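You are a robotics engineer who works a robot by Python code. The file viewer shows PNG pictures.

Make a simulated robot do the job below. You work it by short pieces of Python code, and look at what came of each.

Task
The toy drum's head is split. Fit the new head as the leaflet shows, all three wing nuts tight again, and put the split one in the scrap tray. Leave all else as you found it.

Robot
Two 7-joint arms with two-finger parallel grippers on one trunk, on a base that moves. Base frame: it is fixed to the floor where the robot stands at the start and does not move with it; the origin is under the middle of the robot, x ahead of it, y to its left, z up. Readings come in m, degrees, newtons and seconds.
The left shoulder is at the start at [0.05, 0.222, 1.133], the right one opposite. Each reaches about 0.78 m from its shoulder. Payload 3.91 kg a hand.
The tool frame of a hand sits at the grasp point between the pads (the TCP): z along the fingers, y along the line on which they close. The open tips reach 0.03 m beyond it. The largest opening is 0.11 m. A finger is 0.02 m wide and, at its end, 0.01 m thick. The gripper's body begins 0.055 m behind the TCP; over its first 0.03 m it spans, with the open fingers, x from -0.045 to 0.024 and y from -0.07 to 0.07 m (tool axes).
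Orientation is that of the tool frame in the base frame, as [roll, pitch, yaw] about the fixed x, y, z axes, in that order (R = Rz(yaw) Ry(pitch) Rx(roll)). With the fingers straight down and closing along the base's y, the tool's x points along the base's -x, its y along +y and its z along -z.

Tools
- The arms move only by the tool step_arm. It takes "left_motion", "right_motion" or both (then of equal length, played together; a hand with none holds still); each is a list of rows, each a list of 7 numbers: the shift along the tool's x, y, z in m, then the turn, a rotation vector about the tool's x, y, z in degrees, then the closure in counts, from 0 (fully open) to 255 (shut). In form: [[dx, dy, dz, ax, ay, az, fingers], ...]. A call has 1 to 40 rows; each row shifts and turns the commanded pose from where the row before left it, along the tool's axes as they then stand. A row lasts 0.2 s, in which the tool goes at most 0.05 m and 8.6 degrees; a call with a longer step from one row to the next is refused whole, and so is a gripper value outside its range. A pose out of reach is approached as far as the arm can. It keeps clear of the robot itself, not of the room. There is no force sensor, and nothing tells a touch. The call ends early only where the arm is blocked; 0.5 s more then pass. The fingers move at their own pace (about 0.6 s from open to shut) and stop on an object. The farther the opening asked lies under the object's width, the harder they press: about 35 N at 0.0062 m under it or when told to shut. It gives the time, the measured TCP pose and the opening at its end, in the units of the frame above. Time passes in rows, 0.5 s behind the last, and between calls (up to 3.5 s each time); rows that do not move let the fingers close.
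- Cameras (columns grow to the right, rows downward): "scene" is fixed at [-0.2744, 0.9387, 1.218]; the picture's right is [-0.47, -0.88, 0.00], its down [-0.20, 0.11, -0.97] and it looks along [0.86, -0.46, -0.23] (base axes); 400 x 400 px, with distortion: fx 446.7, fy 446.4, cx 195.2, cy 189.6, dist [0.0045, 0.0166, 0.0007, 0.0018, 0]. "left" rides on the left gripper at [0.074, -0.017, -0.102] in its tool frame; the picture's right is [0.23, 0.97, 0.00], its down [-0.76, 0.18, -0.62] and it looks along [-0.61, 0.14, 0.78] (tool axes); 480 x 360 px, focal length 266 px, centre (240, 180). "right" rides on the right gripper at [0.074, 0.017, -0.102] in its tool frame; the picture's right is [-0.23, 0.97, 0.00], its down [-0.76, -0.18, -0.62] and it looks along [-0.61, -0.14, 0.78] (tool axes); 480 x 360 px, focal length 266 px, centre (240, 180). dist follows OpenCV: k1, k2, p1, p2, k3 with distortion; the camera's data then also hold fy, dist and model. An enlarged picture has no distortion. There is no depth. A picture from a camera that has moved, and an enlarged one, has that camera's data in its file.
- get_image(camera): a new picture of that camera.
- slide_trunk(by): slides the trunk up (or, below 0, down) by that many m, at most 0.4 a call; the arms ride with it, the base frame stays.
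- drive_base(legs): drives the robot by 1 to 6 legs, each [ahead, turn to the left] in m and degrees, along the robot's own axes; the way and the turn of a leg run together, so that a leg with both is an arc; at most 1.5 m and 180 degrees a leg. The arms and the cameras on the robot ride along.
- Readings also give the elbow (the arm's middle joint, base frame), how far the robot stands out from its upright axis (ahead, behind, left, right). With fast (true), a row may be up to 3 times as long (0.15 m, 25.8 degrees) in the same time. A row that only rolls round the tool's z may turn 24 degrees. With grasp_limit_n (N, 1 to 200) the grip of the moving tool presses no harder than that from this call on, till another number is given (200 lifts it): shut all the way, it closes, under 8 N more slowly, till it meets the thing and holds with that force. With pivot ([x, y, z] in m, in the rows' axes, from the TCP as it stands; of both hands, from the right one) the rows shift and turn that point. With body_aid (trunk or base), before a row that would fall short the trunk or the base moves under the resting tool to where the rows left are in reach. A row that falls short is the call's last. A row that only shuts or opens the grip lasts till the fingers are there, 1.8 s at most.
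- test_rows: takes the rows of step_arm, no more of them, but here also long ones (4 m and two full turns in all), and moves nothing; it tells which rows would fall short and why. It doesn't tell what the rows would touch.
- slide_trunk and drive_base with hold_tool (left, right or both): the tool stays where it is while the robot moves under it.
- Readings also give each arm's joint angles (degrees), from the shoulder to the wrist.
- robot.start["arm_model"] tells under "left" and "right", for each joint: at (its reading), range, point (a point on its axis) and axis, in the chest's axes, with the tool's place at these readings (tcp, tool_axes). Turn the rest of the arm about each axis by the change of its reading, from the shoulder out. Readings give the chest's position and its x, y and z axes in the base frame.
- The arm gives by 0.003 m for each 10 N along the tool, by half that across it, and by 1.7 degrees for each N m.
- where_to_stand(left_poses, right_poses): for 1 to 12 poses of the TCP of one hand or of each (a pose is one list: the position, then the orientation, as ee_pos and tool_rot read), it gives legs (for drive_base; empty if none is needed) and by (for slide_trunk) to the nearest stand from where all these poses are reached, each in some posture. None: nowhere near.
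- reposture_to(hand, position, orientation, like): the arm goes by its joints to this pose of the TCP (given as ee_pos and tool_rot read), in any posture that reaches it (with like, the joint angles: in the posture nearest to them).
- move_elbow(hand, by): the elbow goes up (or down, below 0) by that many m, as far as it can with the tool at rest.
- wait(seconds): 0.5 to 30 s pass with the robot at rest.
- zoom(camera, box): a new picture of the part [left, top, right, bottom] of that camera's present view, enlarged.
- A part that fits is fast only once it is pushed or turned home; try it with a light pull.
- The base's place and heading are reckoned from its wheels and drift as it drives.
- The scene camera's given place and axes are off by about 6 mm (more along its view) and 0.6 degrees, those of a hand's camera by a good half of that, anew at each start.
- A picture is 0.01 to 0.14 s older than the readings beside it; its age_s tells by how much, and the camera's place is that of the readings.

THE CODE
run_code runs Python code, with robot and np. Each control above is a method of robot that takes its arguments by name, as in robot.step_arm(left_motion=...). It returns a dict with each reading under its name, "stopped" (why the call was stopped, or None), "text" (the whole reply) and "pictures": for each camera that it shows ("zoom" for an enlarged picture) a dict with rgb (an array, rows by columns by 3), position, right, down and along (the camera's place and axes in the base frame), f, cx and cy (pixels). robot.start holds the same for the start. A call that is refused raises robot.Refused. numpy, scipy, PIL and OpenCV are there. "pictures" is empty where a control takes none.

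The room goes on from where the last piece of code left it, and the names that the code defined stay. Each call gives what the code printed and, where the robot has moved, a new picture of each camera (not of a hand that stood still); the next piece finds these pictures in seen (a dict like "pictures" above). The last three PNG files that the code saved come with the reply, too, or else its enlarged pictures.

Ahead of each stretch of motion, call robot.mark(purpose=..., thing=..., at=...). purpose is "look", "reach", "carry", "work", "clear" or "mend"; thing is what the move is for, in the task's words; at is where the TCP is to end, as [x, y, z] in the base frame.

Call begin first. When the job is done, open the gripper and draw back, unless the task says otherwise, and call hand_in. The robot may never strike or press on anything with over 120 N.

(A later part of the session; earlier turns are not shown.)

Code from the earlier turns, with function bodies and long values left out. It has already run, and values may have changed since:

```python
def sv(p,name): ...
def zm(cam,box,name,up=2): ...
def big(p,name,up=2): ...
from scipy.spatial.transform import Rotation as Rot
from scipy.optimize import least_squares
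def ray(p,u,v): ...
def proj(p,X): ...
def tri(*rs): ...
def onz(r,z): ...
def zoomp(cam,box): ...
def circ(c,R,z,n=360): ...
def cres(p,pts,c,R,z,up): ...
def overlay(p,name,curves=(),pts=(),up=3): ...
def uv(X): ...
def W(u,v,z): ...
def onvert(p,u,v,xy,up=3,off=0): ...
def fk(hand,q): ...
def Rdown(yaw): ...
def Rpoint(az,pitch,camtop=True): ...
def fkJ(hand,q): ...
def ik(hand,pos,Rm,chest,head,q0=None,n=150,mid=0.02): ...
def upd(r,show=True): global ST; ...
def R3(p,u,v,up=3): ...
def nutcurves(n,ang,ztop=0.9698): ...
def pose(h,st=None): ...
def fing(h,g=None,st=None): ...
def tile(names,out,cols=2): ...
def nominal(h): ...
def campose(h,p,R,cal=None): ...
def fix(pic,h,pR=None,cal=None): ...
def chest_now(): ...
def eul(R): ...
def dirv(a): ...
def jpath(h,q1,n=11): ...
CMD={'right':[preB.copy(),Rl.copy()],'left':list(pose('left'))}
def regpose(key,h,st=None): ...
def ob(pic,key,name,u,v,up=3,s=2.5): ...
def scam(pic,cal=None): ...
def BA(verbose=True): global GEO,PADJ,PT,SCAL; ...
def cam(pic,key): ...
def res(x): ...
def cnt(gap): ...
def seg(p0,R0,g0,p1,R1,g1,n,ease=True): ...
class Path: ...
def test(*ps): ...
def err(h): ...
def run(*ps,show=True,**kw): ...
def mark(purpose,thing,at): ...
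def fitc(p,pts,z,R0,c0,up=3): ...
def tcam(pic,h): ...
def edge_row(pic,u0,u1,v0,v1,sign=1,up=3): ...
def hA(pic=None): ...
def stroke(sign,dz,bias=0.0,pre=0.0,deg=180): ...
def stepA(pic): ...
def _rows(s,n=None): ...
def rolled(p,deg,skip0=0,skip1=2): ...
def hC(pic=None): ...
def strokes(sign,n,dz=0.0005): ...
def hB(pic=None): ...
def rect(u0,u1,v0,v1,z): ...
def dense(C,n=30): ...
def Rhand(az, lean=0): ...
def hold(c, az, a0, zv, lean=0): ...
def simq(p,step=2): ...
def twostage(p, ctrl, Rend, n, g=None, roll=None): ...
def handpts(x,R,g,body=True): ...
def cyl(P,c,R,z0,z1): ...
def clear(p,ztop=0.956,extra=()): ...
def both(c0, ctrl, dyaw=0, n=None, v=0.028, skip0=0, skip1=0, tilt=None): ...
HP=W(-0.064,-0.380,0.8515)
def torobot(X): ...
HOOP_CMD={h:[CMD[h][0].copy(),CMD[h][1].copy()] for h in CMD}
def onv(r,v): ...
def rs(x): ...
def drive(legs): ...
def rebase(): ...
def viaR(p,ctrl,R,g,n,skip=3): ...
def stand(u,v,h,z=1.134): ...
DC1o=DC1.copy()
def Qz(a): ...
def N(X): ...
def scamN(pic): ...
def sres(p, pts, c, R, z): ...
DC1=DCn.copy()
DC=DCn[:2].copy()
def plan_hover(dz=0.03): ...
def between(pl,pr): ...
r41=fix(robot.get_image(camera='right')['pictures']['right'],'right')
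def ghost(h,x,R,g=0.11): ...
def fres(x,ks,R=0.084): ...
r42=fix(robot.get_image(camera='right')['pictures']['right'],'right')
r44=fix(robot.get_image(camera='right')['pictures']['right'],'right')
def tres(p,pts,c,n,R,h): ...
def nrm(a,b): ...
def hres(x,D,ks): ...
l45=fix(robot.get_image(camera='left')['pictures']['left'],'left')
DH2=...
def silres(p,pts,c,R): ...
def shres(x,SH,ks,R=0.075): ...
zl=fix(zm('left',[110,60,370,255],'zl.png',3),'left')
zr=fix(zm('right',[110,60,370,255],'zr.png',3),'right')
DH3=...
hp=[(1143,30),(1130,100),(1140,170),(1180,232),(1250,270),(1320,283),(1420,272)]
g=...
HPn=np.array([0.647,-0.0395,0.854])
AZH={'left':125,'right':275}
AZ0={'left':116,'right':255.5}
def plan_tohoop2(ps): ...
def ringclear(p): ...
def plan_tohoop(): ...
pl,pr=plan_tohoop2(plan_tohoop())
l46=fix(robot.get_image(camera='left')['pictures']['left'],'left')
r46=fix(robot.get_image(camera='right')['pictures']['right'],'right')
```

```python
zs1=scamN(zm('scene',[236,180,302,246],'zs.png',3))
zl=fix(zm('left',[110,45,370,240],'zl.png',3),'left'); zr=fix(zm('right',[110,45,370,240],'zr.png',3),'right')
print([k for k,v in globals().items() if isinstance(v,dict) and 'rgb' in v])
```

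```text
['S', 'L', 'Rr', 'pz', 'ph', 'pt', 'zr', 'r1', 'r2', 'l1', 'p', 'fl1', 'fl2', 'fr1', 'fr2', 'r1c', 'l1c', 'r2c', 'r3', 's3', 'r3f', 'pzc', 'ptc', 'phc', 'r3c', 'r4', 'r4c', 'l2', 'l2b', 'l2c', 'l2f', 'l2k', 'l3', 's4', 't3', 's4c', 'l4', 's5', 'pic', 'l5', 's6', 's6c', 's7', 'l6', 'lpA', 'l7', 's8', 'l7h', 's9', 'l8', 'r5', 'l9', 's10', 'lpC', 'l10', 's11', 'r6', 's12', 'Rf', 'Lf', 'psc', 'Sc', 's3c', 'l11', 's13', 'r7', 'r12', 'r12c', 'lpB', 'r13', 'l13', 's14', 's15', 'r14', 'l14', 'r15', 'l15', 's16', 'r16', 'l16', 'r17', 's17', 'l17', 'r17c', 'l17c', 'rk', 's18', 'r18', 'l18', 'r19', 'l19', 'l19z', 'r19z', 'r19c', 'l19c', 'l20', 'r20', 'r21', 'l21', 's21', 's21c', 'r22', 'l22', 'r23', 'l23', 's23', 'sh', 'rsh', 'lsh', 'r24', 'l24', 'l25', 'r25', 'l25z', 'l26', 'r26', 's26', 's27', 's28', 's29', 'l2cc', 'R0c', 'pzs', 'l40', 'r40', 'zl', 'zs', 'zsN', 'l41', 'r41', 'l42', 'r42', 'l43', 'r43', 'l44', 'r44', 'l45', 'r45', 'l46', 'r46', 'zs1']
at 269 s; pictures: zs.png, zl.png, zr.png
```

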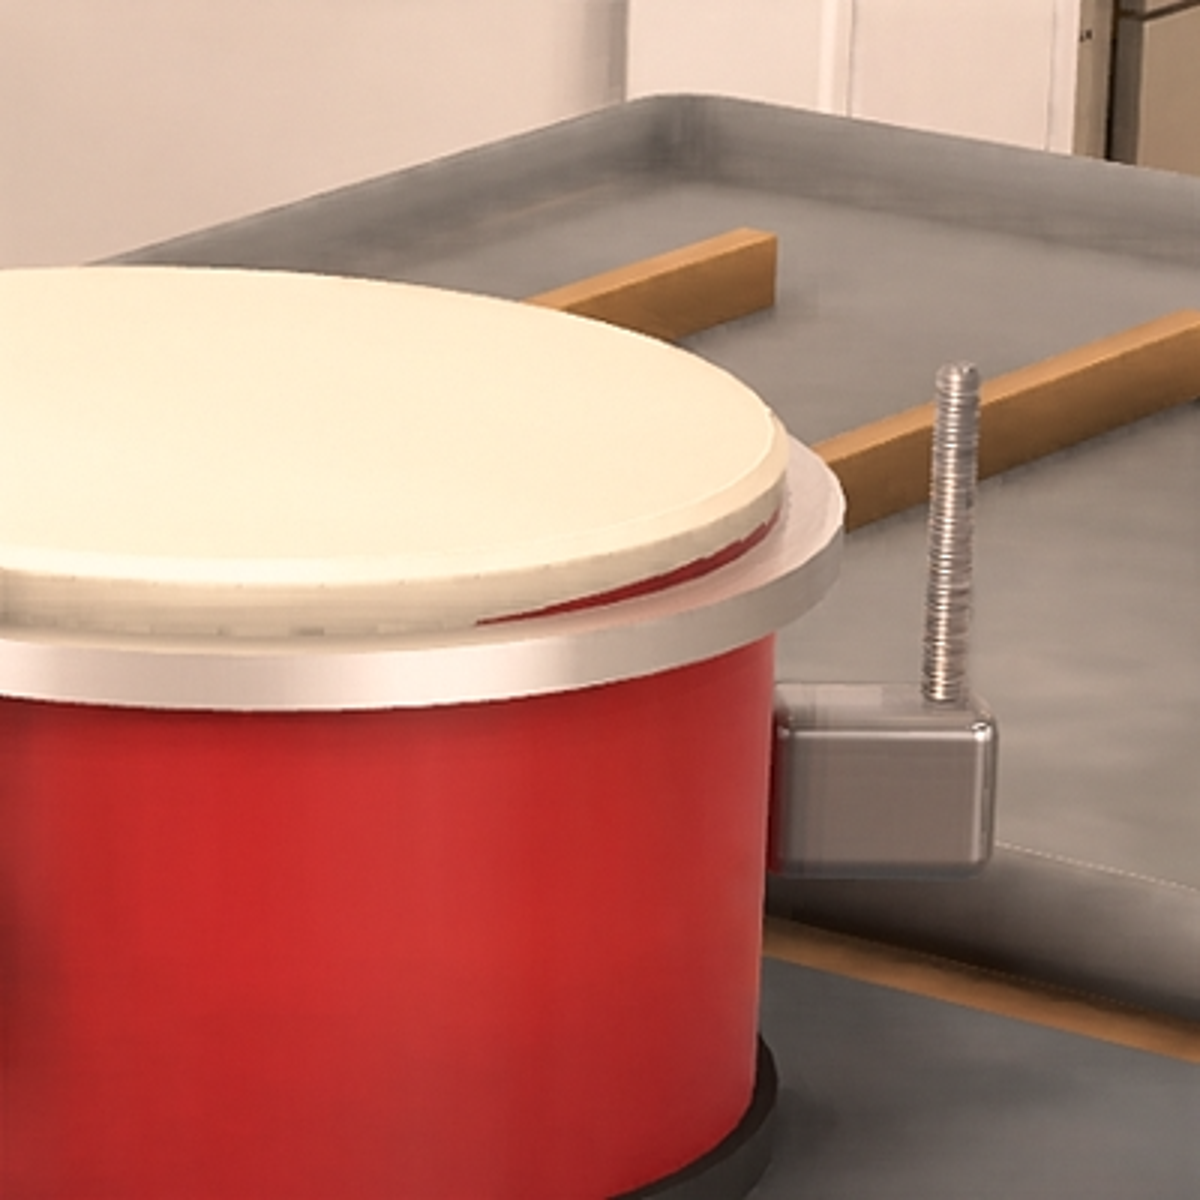

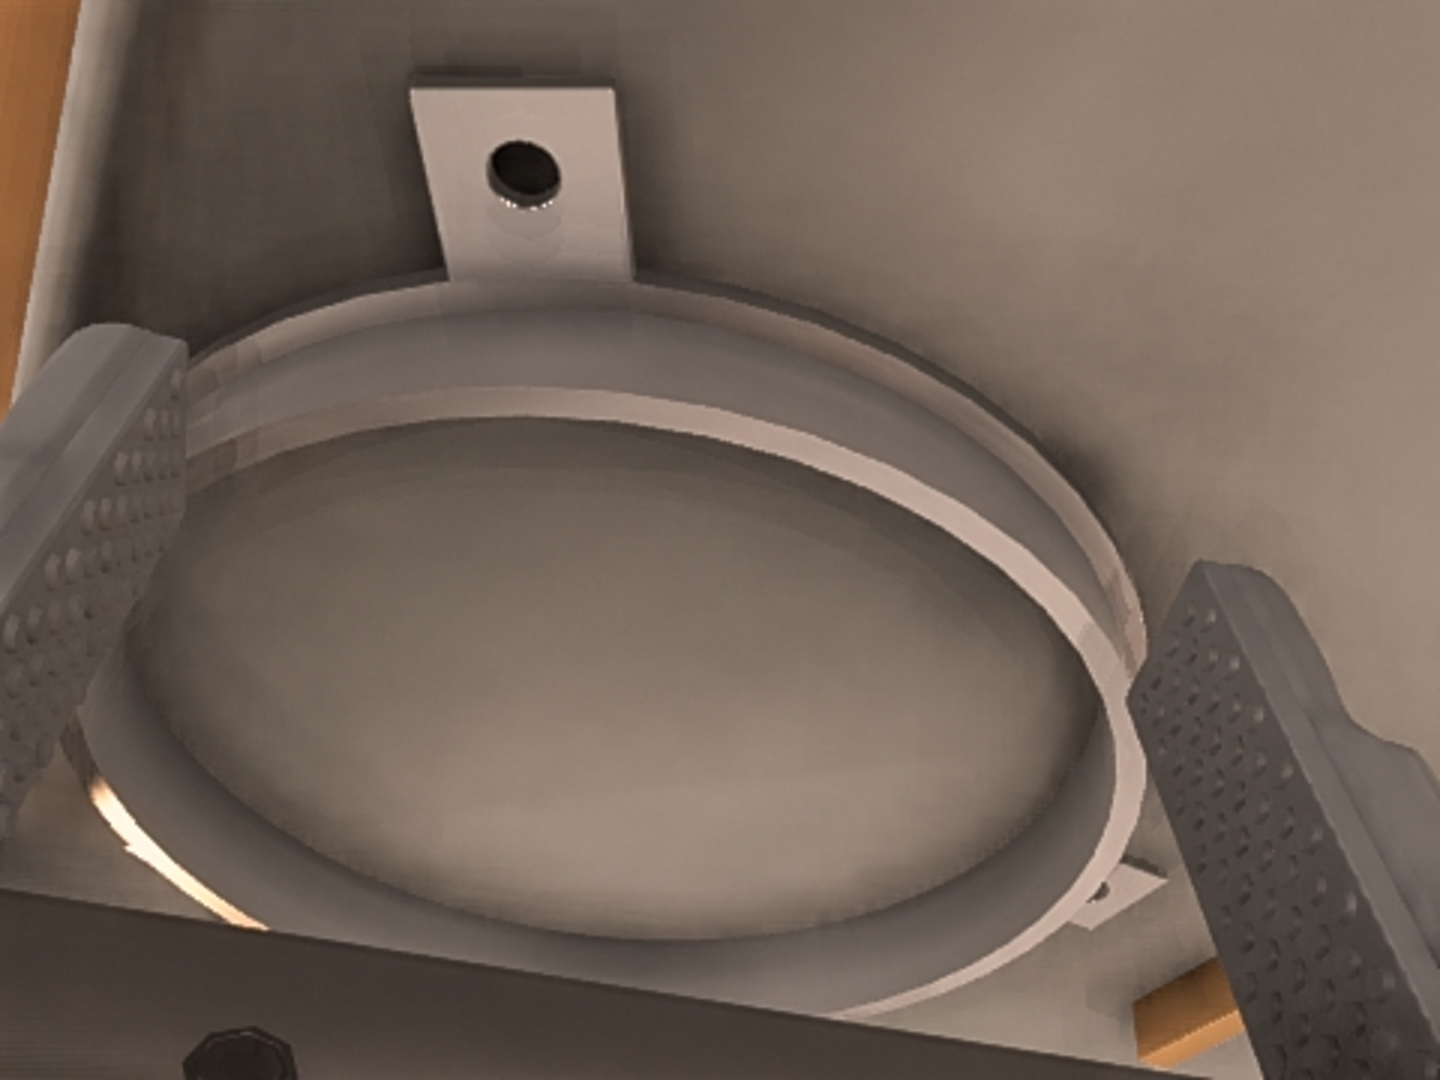

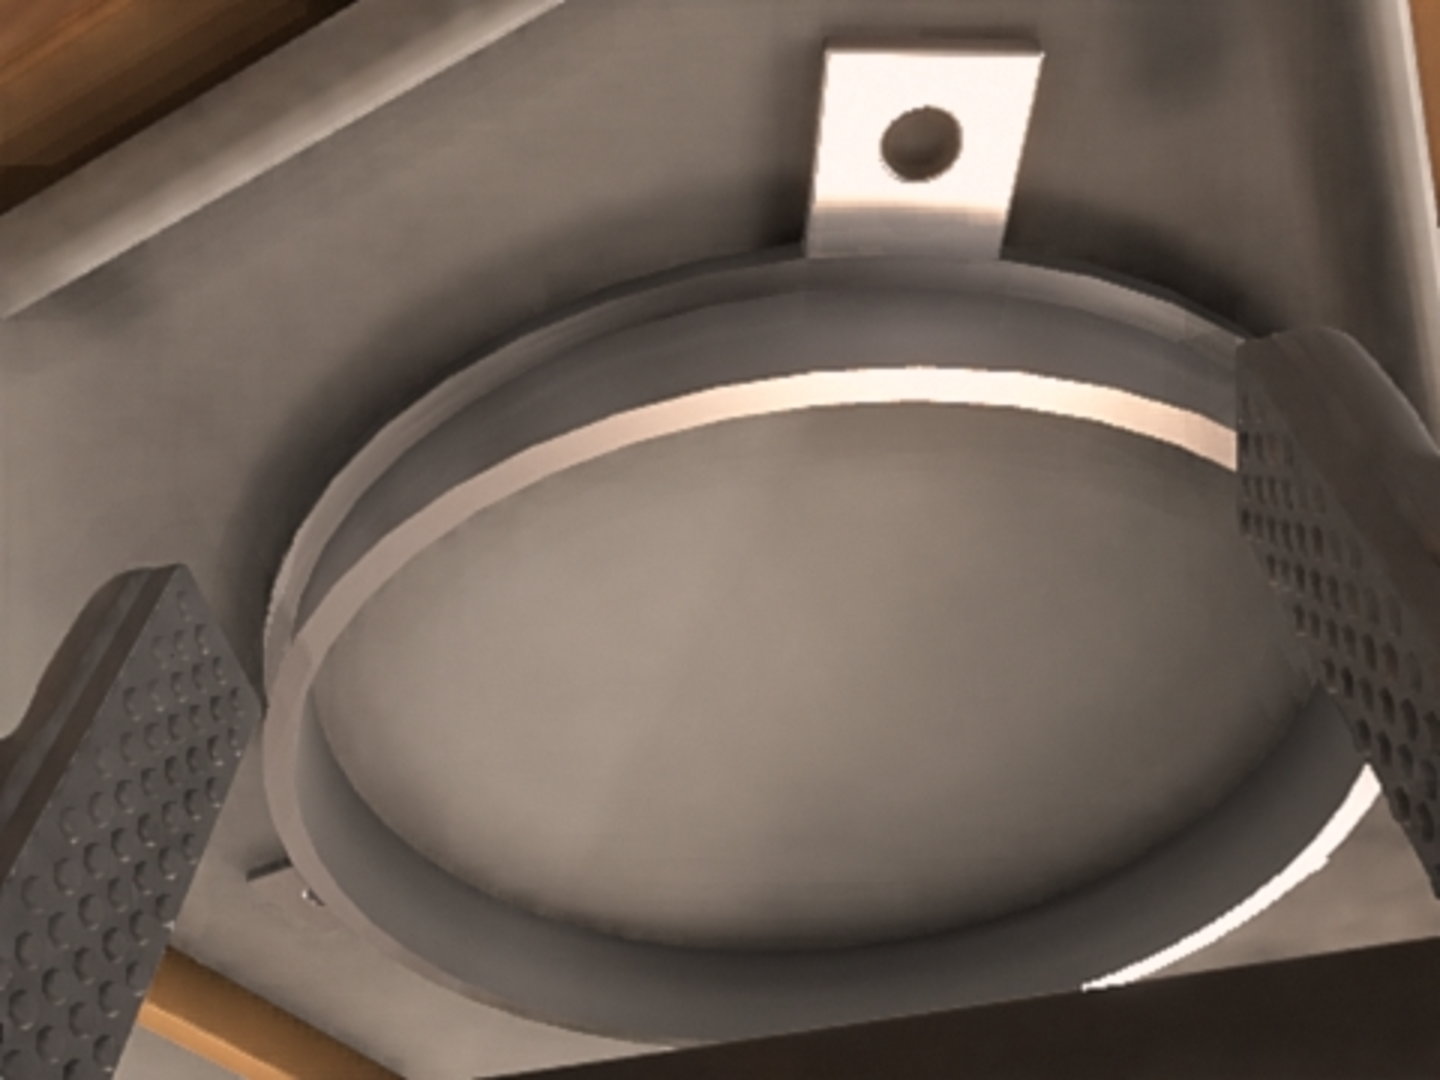

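```python
HO={'l':(zl,[(190,457),(300,414),(420,392),(540,386),(700,403),(860,454),(980,516),(1080,602),(1146,760),(1125,850),(1060,933),(960,985),(860,1015),(90,795),(150,868),(230,925)],[(200,487),(300,446),(420,422),(540,417),(700,433),(860,484),(980,552),(1070,640),(1116,770),(1095,850),(1040,920),(960,970),(105,785),(170,862),(260,925)],(524,174)),
'r':(zr,[(300,638),(380,540),(500,462),(660,401),(800,373),(920,366),(1080,380),(1230,428),(264,760),(290,860),(1380,788),(1250,915),(1140,980)],[(330,650),(400,565),(520,487),(660,436),(800,408),(920,401),(1080,415),(1230,467),(299,760),(1366,768),(1240,905),(1130,970)],(922,144))}
ez=np.array([0,0,1.])
def hores(x,HO,ks,Ro=0.0822): 
    n=nrm(x[4],x[5]); return np.concatenate([tres(HO[k][0],HO[k][1],x[:3],n,Ro,0)+tres(HO[k][0],HO[k][2],x[:3],n,x[3],0) for k in ks])
HF={}
for ks in ('l','r','lr'):
    g=least_squares(hores,[0.647,-0.04,0.874,0.078,0,0],x_scale=[0.001]*4+[0.01]*2,args=(HO,ks)); print(ks,g.x[:4].round(4),np.degrees(g.x[4:]).round(2),g.fun.std().round(2)); HF[ks]=g.x
    for k in ks:
        X=onz(R3(HO[k][0],*HO[k][3]),g.x[2]-0.0165); d=X[:2]-g.x[:2]; print('   hole',X.round(4),np.linalg.norm(d).round(4),np.degrees(np.arctan2(d[1],d[0])).round(2))
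g=least_squares(lambda x:hores(x,HO,'lr',x[6]),[0.647,-0.04,0.874,0.078,0,0,0.0822],x_scale=[0.001]*4+[0.01]*2+[0.001]); print(g.x.round(4),g.fun.std())
print('tray near rim',[uv(onz(R3(r46,*q),0.867)).round(4) for q in [(1066,30),(1090,200),(1112,340)]],[uv(onz(R3(l46,*q),0.867)).round(4) for q in [(406,10),(378,160),(352,300)]],uv(g.x[:2]))
```

```text
l [ 0.645  -0.0402  0.8752  0.078 ] [ 0.49 -0.02] 0.18
   hole [0.5706 0.0223 0.8587] 0.0972 139.91
r [ 0.6461 -0.0429  0.8755  0.0778] [-0.05 -0.22] 0.16
   hole [ 0.6291 -0.139   0.859 ] 0.0976 -100.04
lr [ 0.6458 -0.0415  0.8741  0.0784] [ 0.23 -0.05] 0.28
   hole [0.571  0.0217 0.8576] 0.098 139.82
   hole [ 0.6289 -0.1381  0.8576] 0.0981 -99.94
[ 0.646  -0.0414  0.8742  0.0785  0.0067 -0.      0.0828] 0.19435896216020557
tray near rim [array([-0.1629, -0.4804]), array([-0.1624, -0.4493]), array([-0.1623, -0.413 ])] [array([-0.1608, -0.2694]), array([-0.1611, -0.2966]), array([-0.1615, -0.3313])] [-0.0698 -0.3797]
at 269 s; pictures: none, as the robot has not moved
```

```python
HPn=np.array([0.6458,-0.0415,0.855]); ps=[]
for h in ('left','right'):
    p=Path(h); x,R=hold(HPn,AZH[h],0.0695,0.8668,15); p.to(x,R,n=4)
    x,R=hold(HPn,AZH[h],0.0652,0.8668,15); p.to(x,R,n=2); p.grip(cnt(0.085)); ps.append(p)
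run(*ps,grasp_limit_n=12)
l47=fix(robot.get_image(camera='left')['pictures']['left'],'left'); r47=fix(robot.get_image(camera='right')['pictures']['right'],'right')
for h,p in (('left',l47),('right',r47)):
    overlay(p,h[0]+'.png',[circ(HPn,0.0822,0.875),circ(HPn,0.0822,0.8584)]+fing(h),[np.r_[HPn[:2],0.8584]+0.098*dirv(a) for a in (20,140,260)])
```

```text
t 272.2 trunk 1.1319
  left [0.5985, 0.028, 0.8944] [179.9, 15.0, 125.5] gap 0.0871 err [0.1 1.8 1.2] [ 0.1 -0.1  0.5] q [81.0, 4.8, -90.1, 88.0, 77.3, -74.4, 14.2]
  right [0.6552, -0.1279, 0.8929] [-179.7, 14.3, -84.8] gap 0.0862 err [ 2.2 -4.1 -0.3] [-0.7 -0.4  0.1] q [58.9, 62.6, -61.6, 105.3, 86.1, -82.9, -41.6]
at 272 s; pictures: scene, right, left, l.png, r.png
```

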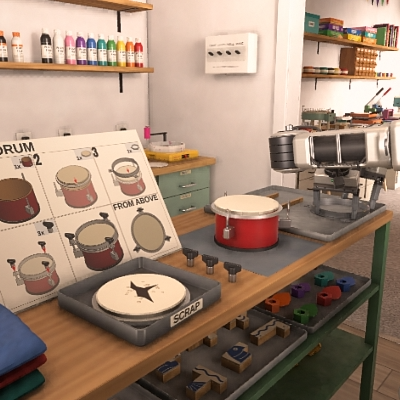

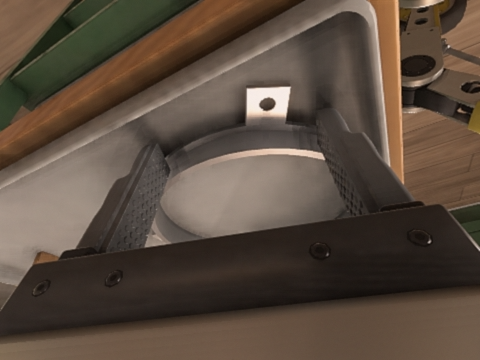

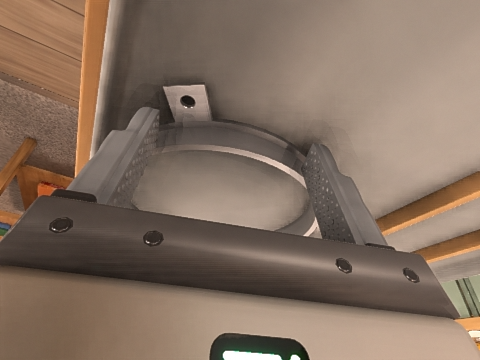

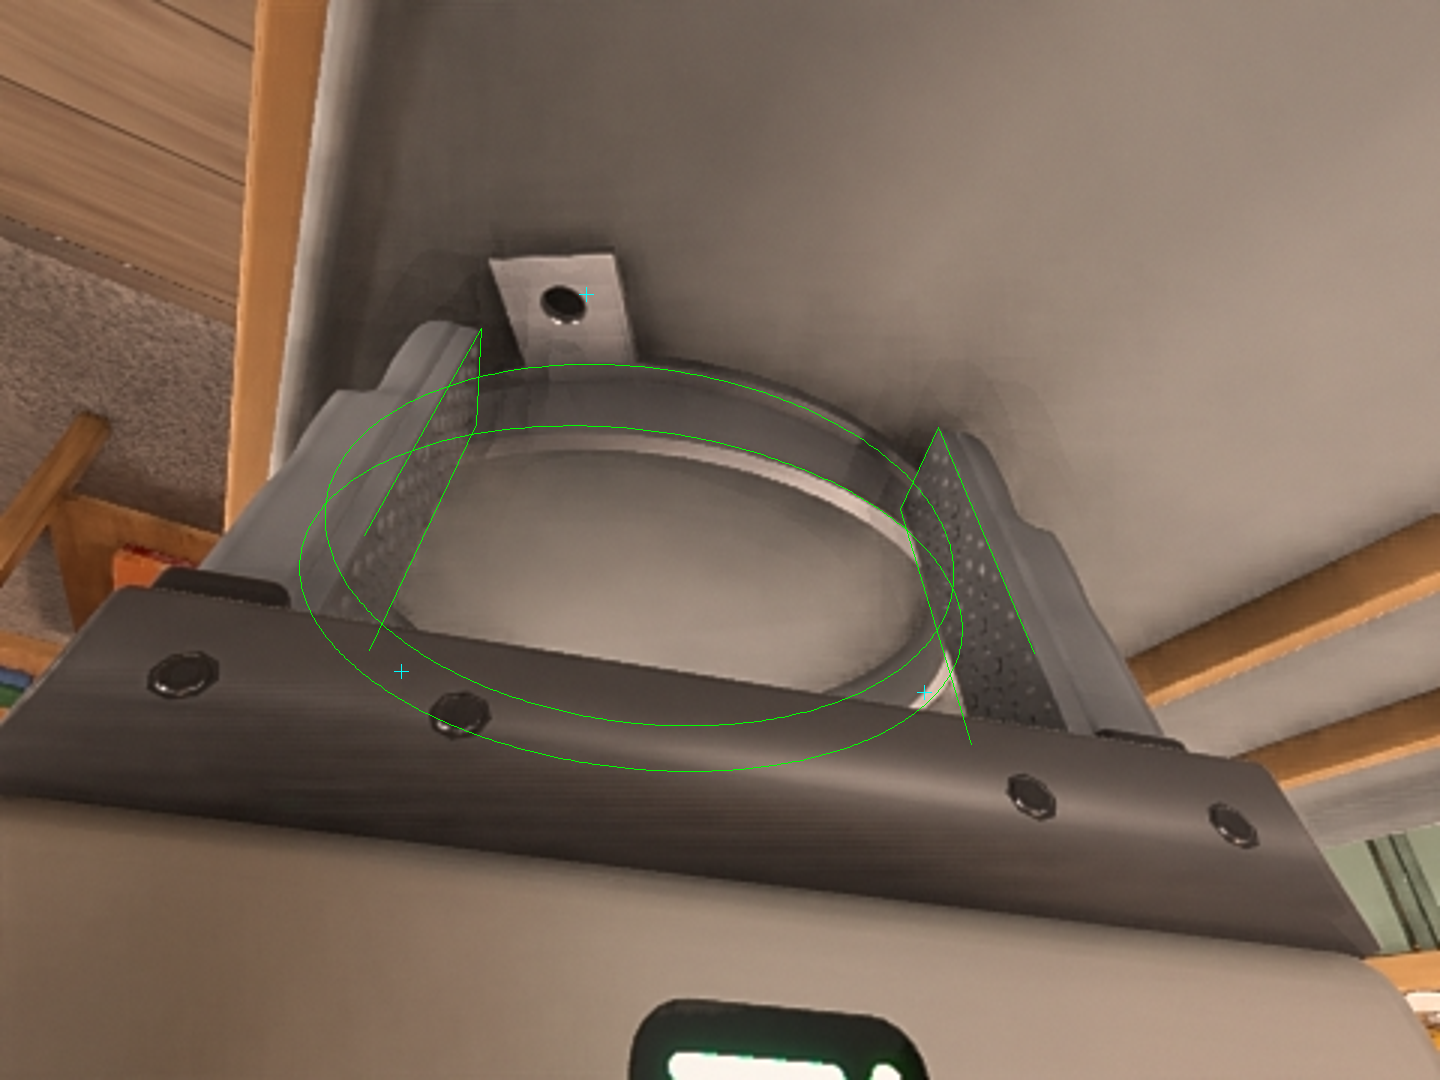

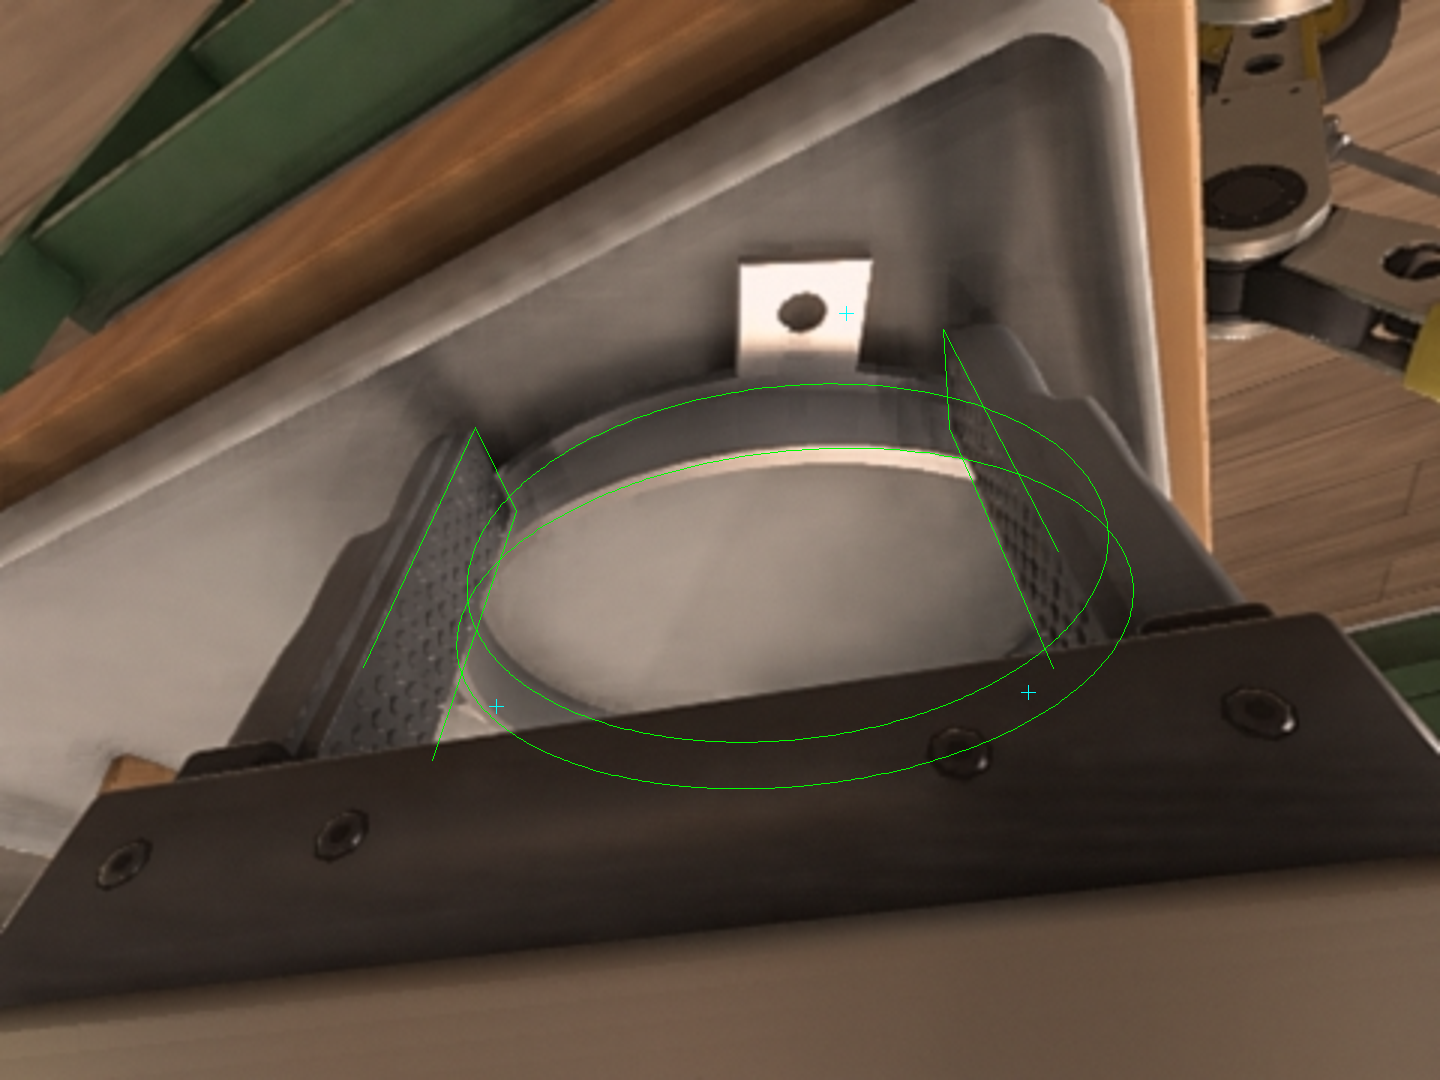

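```python
mark('carry','hoop',hold(DC1,102,0.07,0.948,15)[0])
ps=[Path(h).to(CMD[h][0]+[0,0,0.022],n=4) for h in ('left','right')]
run(*ps,grasp_limit_n=12)
zl=fix(zm('left',[110,60,370,255],'zl.png',3),'left'); zr=fix(zm('right',[110,60,370,255],'zr.png',3),'right')
```

```text
t 273.4 trunk 1.1319
  left [0.5985, 0.0279, 0.915] [179.9, 14.7, 125.5] gap 0.0858 err [ 0.1  1.7 -0.2] [0.3 0.1 0.5] q [82.9, 4.7, -88.2, 88.5, 79.3, -76.8, 14.4]
  right [0.6563, -0.1278, 0.9119] [180.0, 14.4, -84.8] gap 0.0851 err [ 3.3 -4.  -3.3] [-0.6 -0.1  0.2] q [61.0, 62.7, -60.3, 105.7, 87.9, -85.8, -41.0]
at 273 s; pictures: scene, right, left, zl.png, zr.png
```

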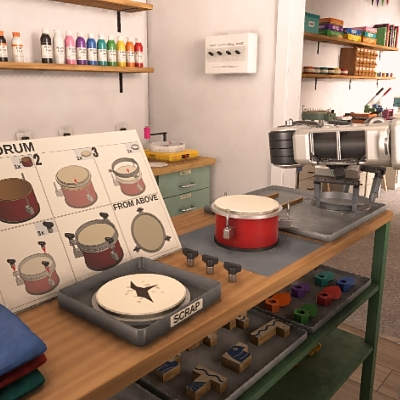

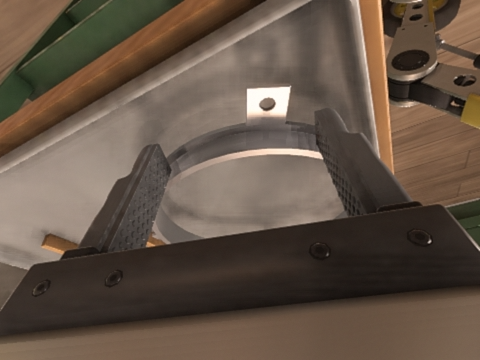

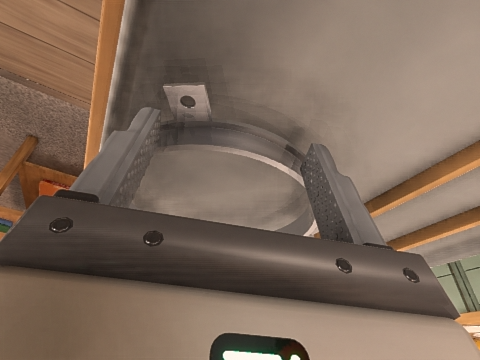

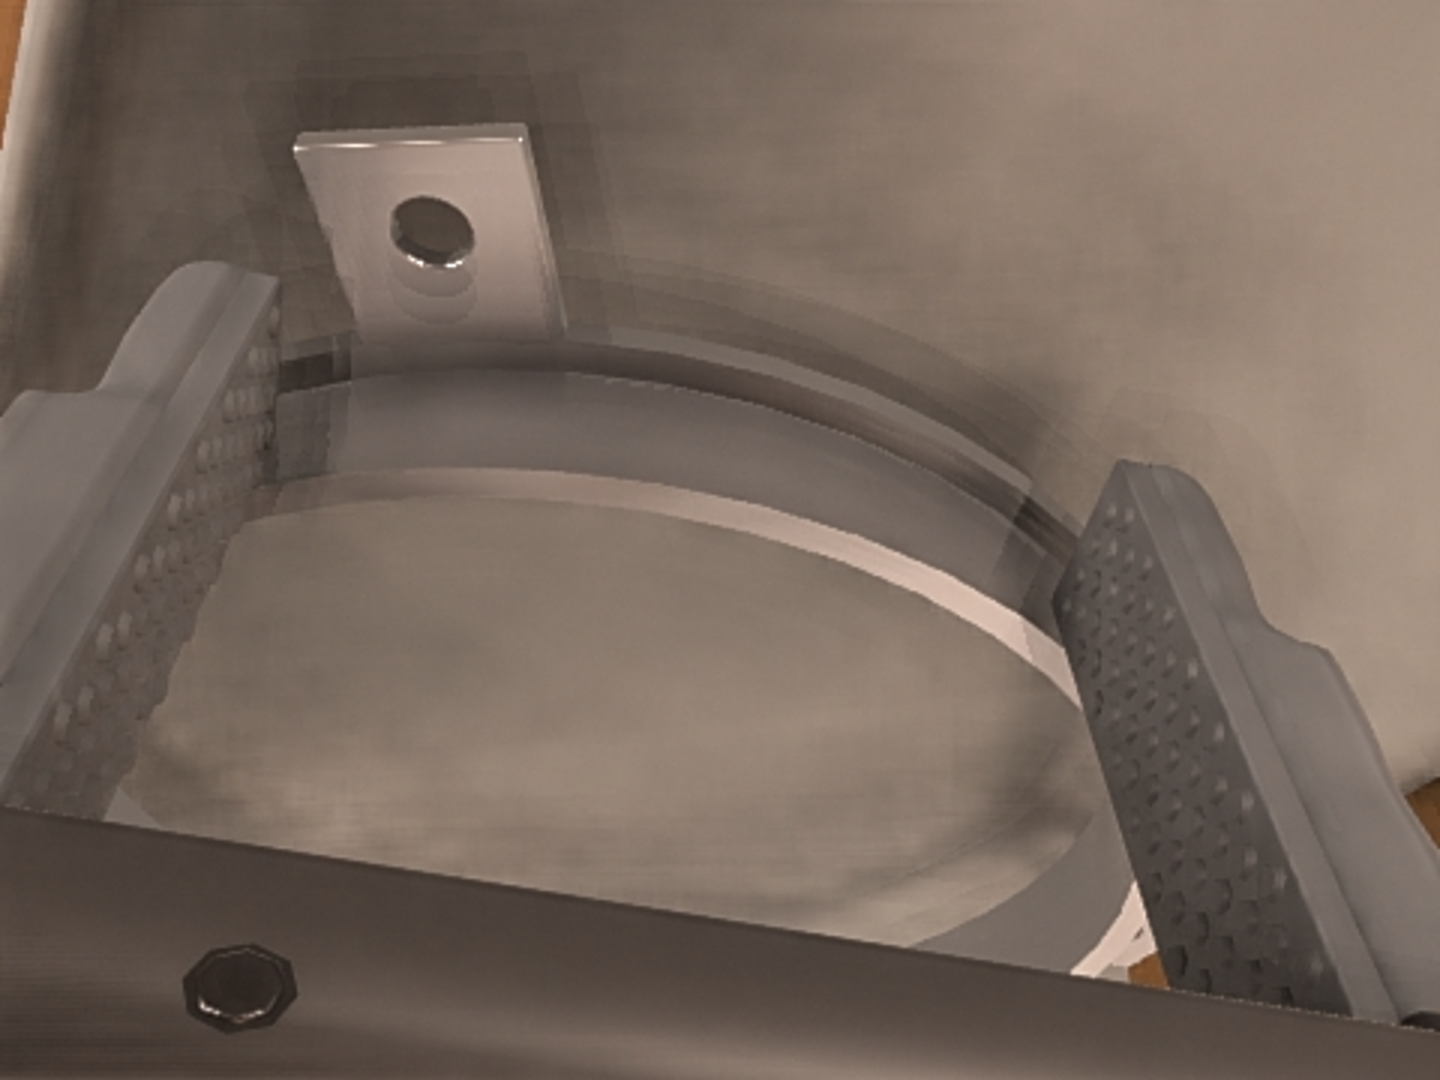

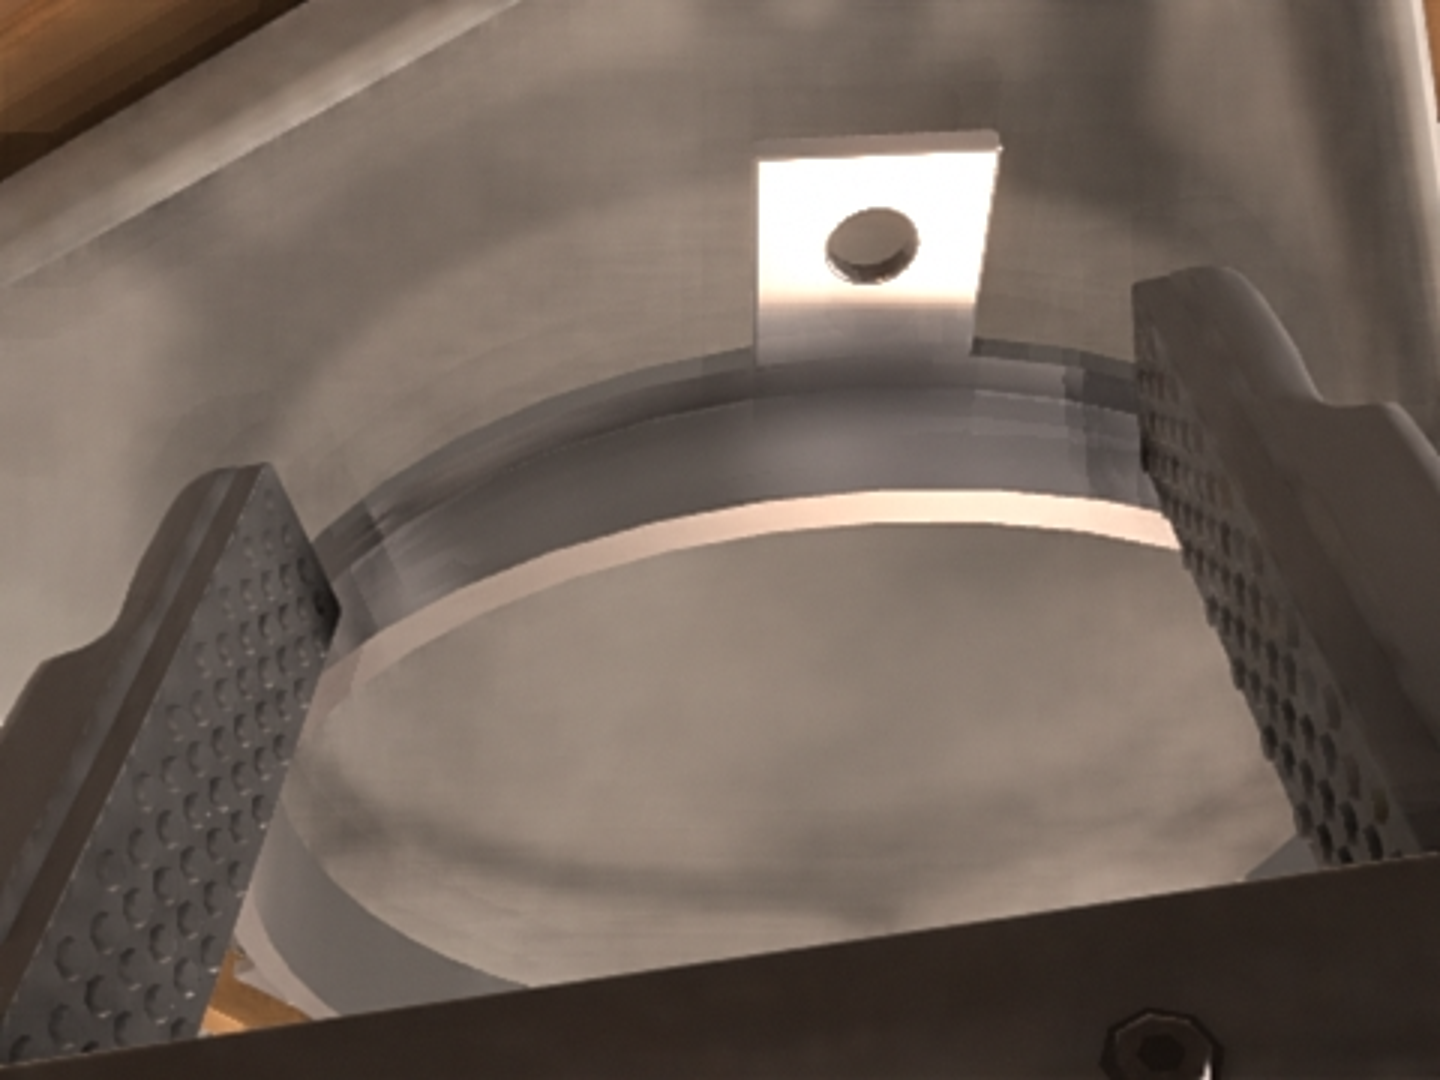

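```python
HO2={'l':(zl,[(290,483),(400,470),(500,468),(640,479),(780,508),(900,551),(1000,603),(1055,643),(1140,920),(1095,975)],[(260,520),(400,498),(500,497),(640,510),(780,540),(900,586),(1000,641),(1075,705),(1128,895),(1075,968)],(433,232)),
'r':(zr,[(380,630),(500,572),(640,525),(780,498),(920,490),(1050,496),(1160,511),(262,965),(305,1015)],[(380,678),(500,608),(640,560),(780,532),(920,521),(1050,529),(1175,548),(275,945),(335,1012)],(872,246))}
def hoopfit(HO,x0,ks='lr',show=True):
    def f(x):
        n=nrm(x[3],x[4]); out=[]
        for k in ks:
            p=HO[k][0]; out+=tres(p,HO[k][1],x[:3],n,0.0824,0)+tres(p,HO[k][2],x[:3],n,0.0782,0)
            a=x[5]+{'l':120,'r':240}[k]; e=dirv(a); e=e-(e@n)*n; e/=np.linalg.norm(e); X=x[:3]-0.0165*n+0.098*e
            o,d=R3(p,*HO[k][3]); out+=list(2000*np.cross(X-o,d))
        return np.array(out)
    g=least_squares(f,x0,x_scale=[0.001]*3+[0.01]*2+[0.5])
    if show: print(ks,g.x[:3].round(4),'tilt',np.degrees(g.x[3:5]).round(2),'turn',g.x[5].round(2),'res',g.fun.std().round(2))
    return g.x
for ks in ('l','r','lr'): gx=hoopfit(HO2,[0.647,-0.04,0.895,0,0,23],ks)
print('studs: A',onz(R3(l45,239*3+1,124*3),0.9524).round(4))
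```

```text
l [ 0.6482 -0.0428  0.8951] tilt [0.23 0.68] turn 22.89 res 0.09
r [ 0.6478 -0.0418  0.8957] tilt [ 0.71 -1.5 ] turn 23.94 res 0.13
lr [ 0.6486 -0.0425  0.8944] tilt [0.2  0.04] turn 23.33 res 0.17
studs: A [0.5317 0.4229 0.9524]
at 273 s; pictures: none, as the robot has not moved
```

```python
c0=np.array([0.6484,-0.0425,0.8948]); tgt=np.array([0.5793,0.3383,0.9805])
ctrl=[c0+[0,0,0.11],np.r_[c0[:2]*0.8+tgt[:2]*0.2,1.01],np.r_[tgt[:2]*0.95+c0[:2]*0.05,1.01],tgt+[0,0,0.03],tgt]
pl,pr=both(c0,ctrl,dyaw=-23.1,n=22,skip0=2,skip1=3)
d=Path('left'); d.p=c0.copy(); d.via(ctrl,n=22)
print([(round(float(np.linalg.norm(q[0][:2]-DC)),3),round(float(q[0][2]-0.02),3)) for q in d.pts])
print(clear(pl,0.946),clear(pr,0.946)); r=test(pl,pr)
assert 'every row is in reach' in r['text'] and min(clear(pl,0.946)+clear(pr,0.946))>10
run(pl,pr,grasp_limit_n=12)
zl=fix(zm('left',[110,60,370,255],'zl.png',3),'left'); zr=fix(zm('right',[110,60,370,255],'zr.png',3),'right')
zs=scamN(zm('scene',[200,170,296,266],'zs.png',3))
```

```text
[(0.387, 0.886), (0.385, 0.901), (0.381, 0.916), (0.371, 0.932), (0.356, 0.946), (0.337, 0.957), (0.315, 0.965), (0.292, 0.971), (0.267, 0.976), (0.242, 0.979), (0.216, 0.982), (0.191, 0.984), (0.165, 0.985), (0.14, 0.986), (0.116, 0.986), (0.093, 0.986), (0.071, 0.985), (0.05, 0.984), (0.032, 0.982), (0.016, 0.979), (0.004, 0.972), (0.001, 0.961)]
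[110, 116, 122, 125, 125, 125, 126, 115, 95, 76, 59, 49, 42, 42, 49, 48, 48, 46, 44, 41, 30, 20] [347, 348, 345, 337, 322, 302, 280, 256, 231, 206, 181, 156, 131, 109, 89, 70, 55, 46, 40, 37, 35, 24]
22 rows: every row is in reach
t 278.3 trunk 1.1318
  left [0.5607, 0.424, 0.9997] [179.5, 14.9, 102.6] gap 0.0858 err [ 0.4  2.9 -1.2] [ 0.2 -0.5  0.8] q [85.5, 57.1, -73.9, 87.6, 100.0, -94.6, -60.7]
  right [0.5524, 0.2576, 1.0004] [-179.8, 14.2, -107.9] gap 0.0855 err [ 0.8 -4.1 -0.5] [-0.8  0.1  0.1] q [83.8, -4.9, -72.7, 78.9, 74.1, -93.3, 23.4]
at 278 s; pictures: scene, right, left, zl.png, zr.png, zs.png
```

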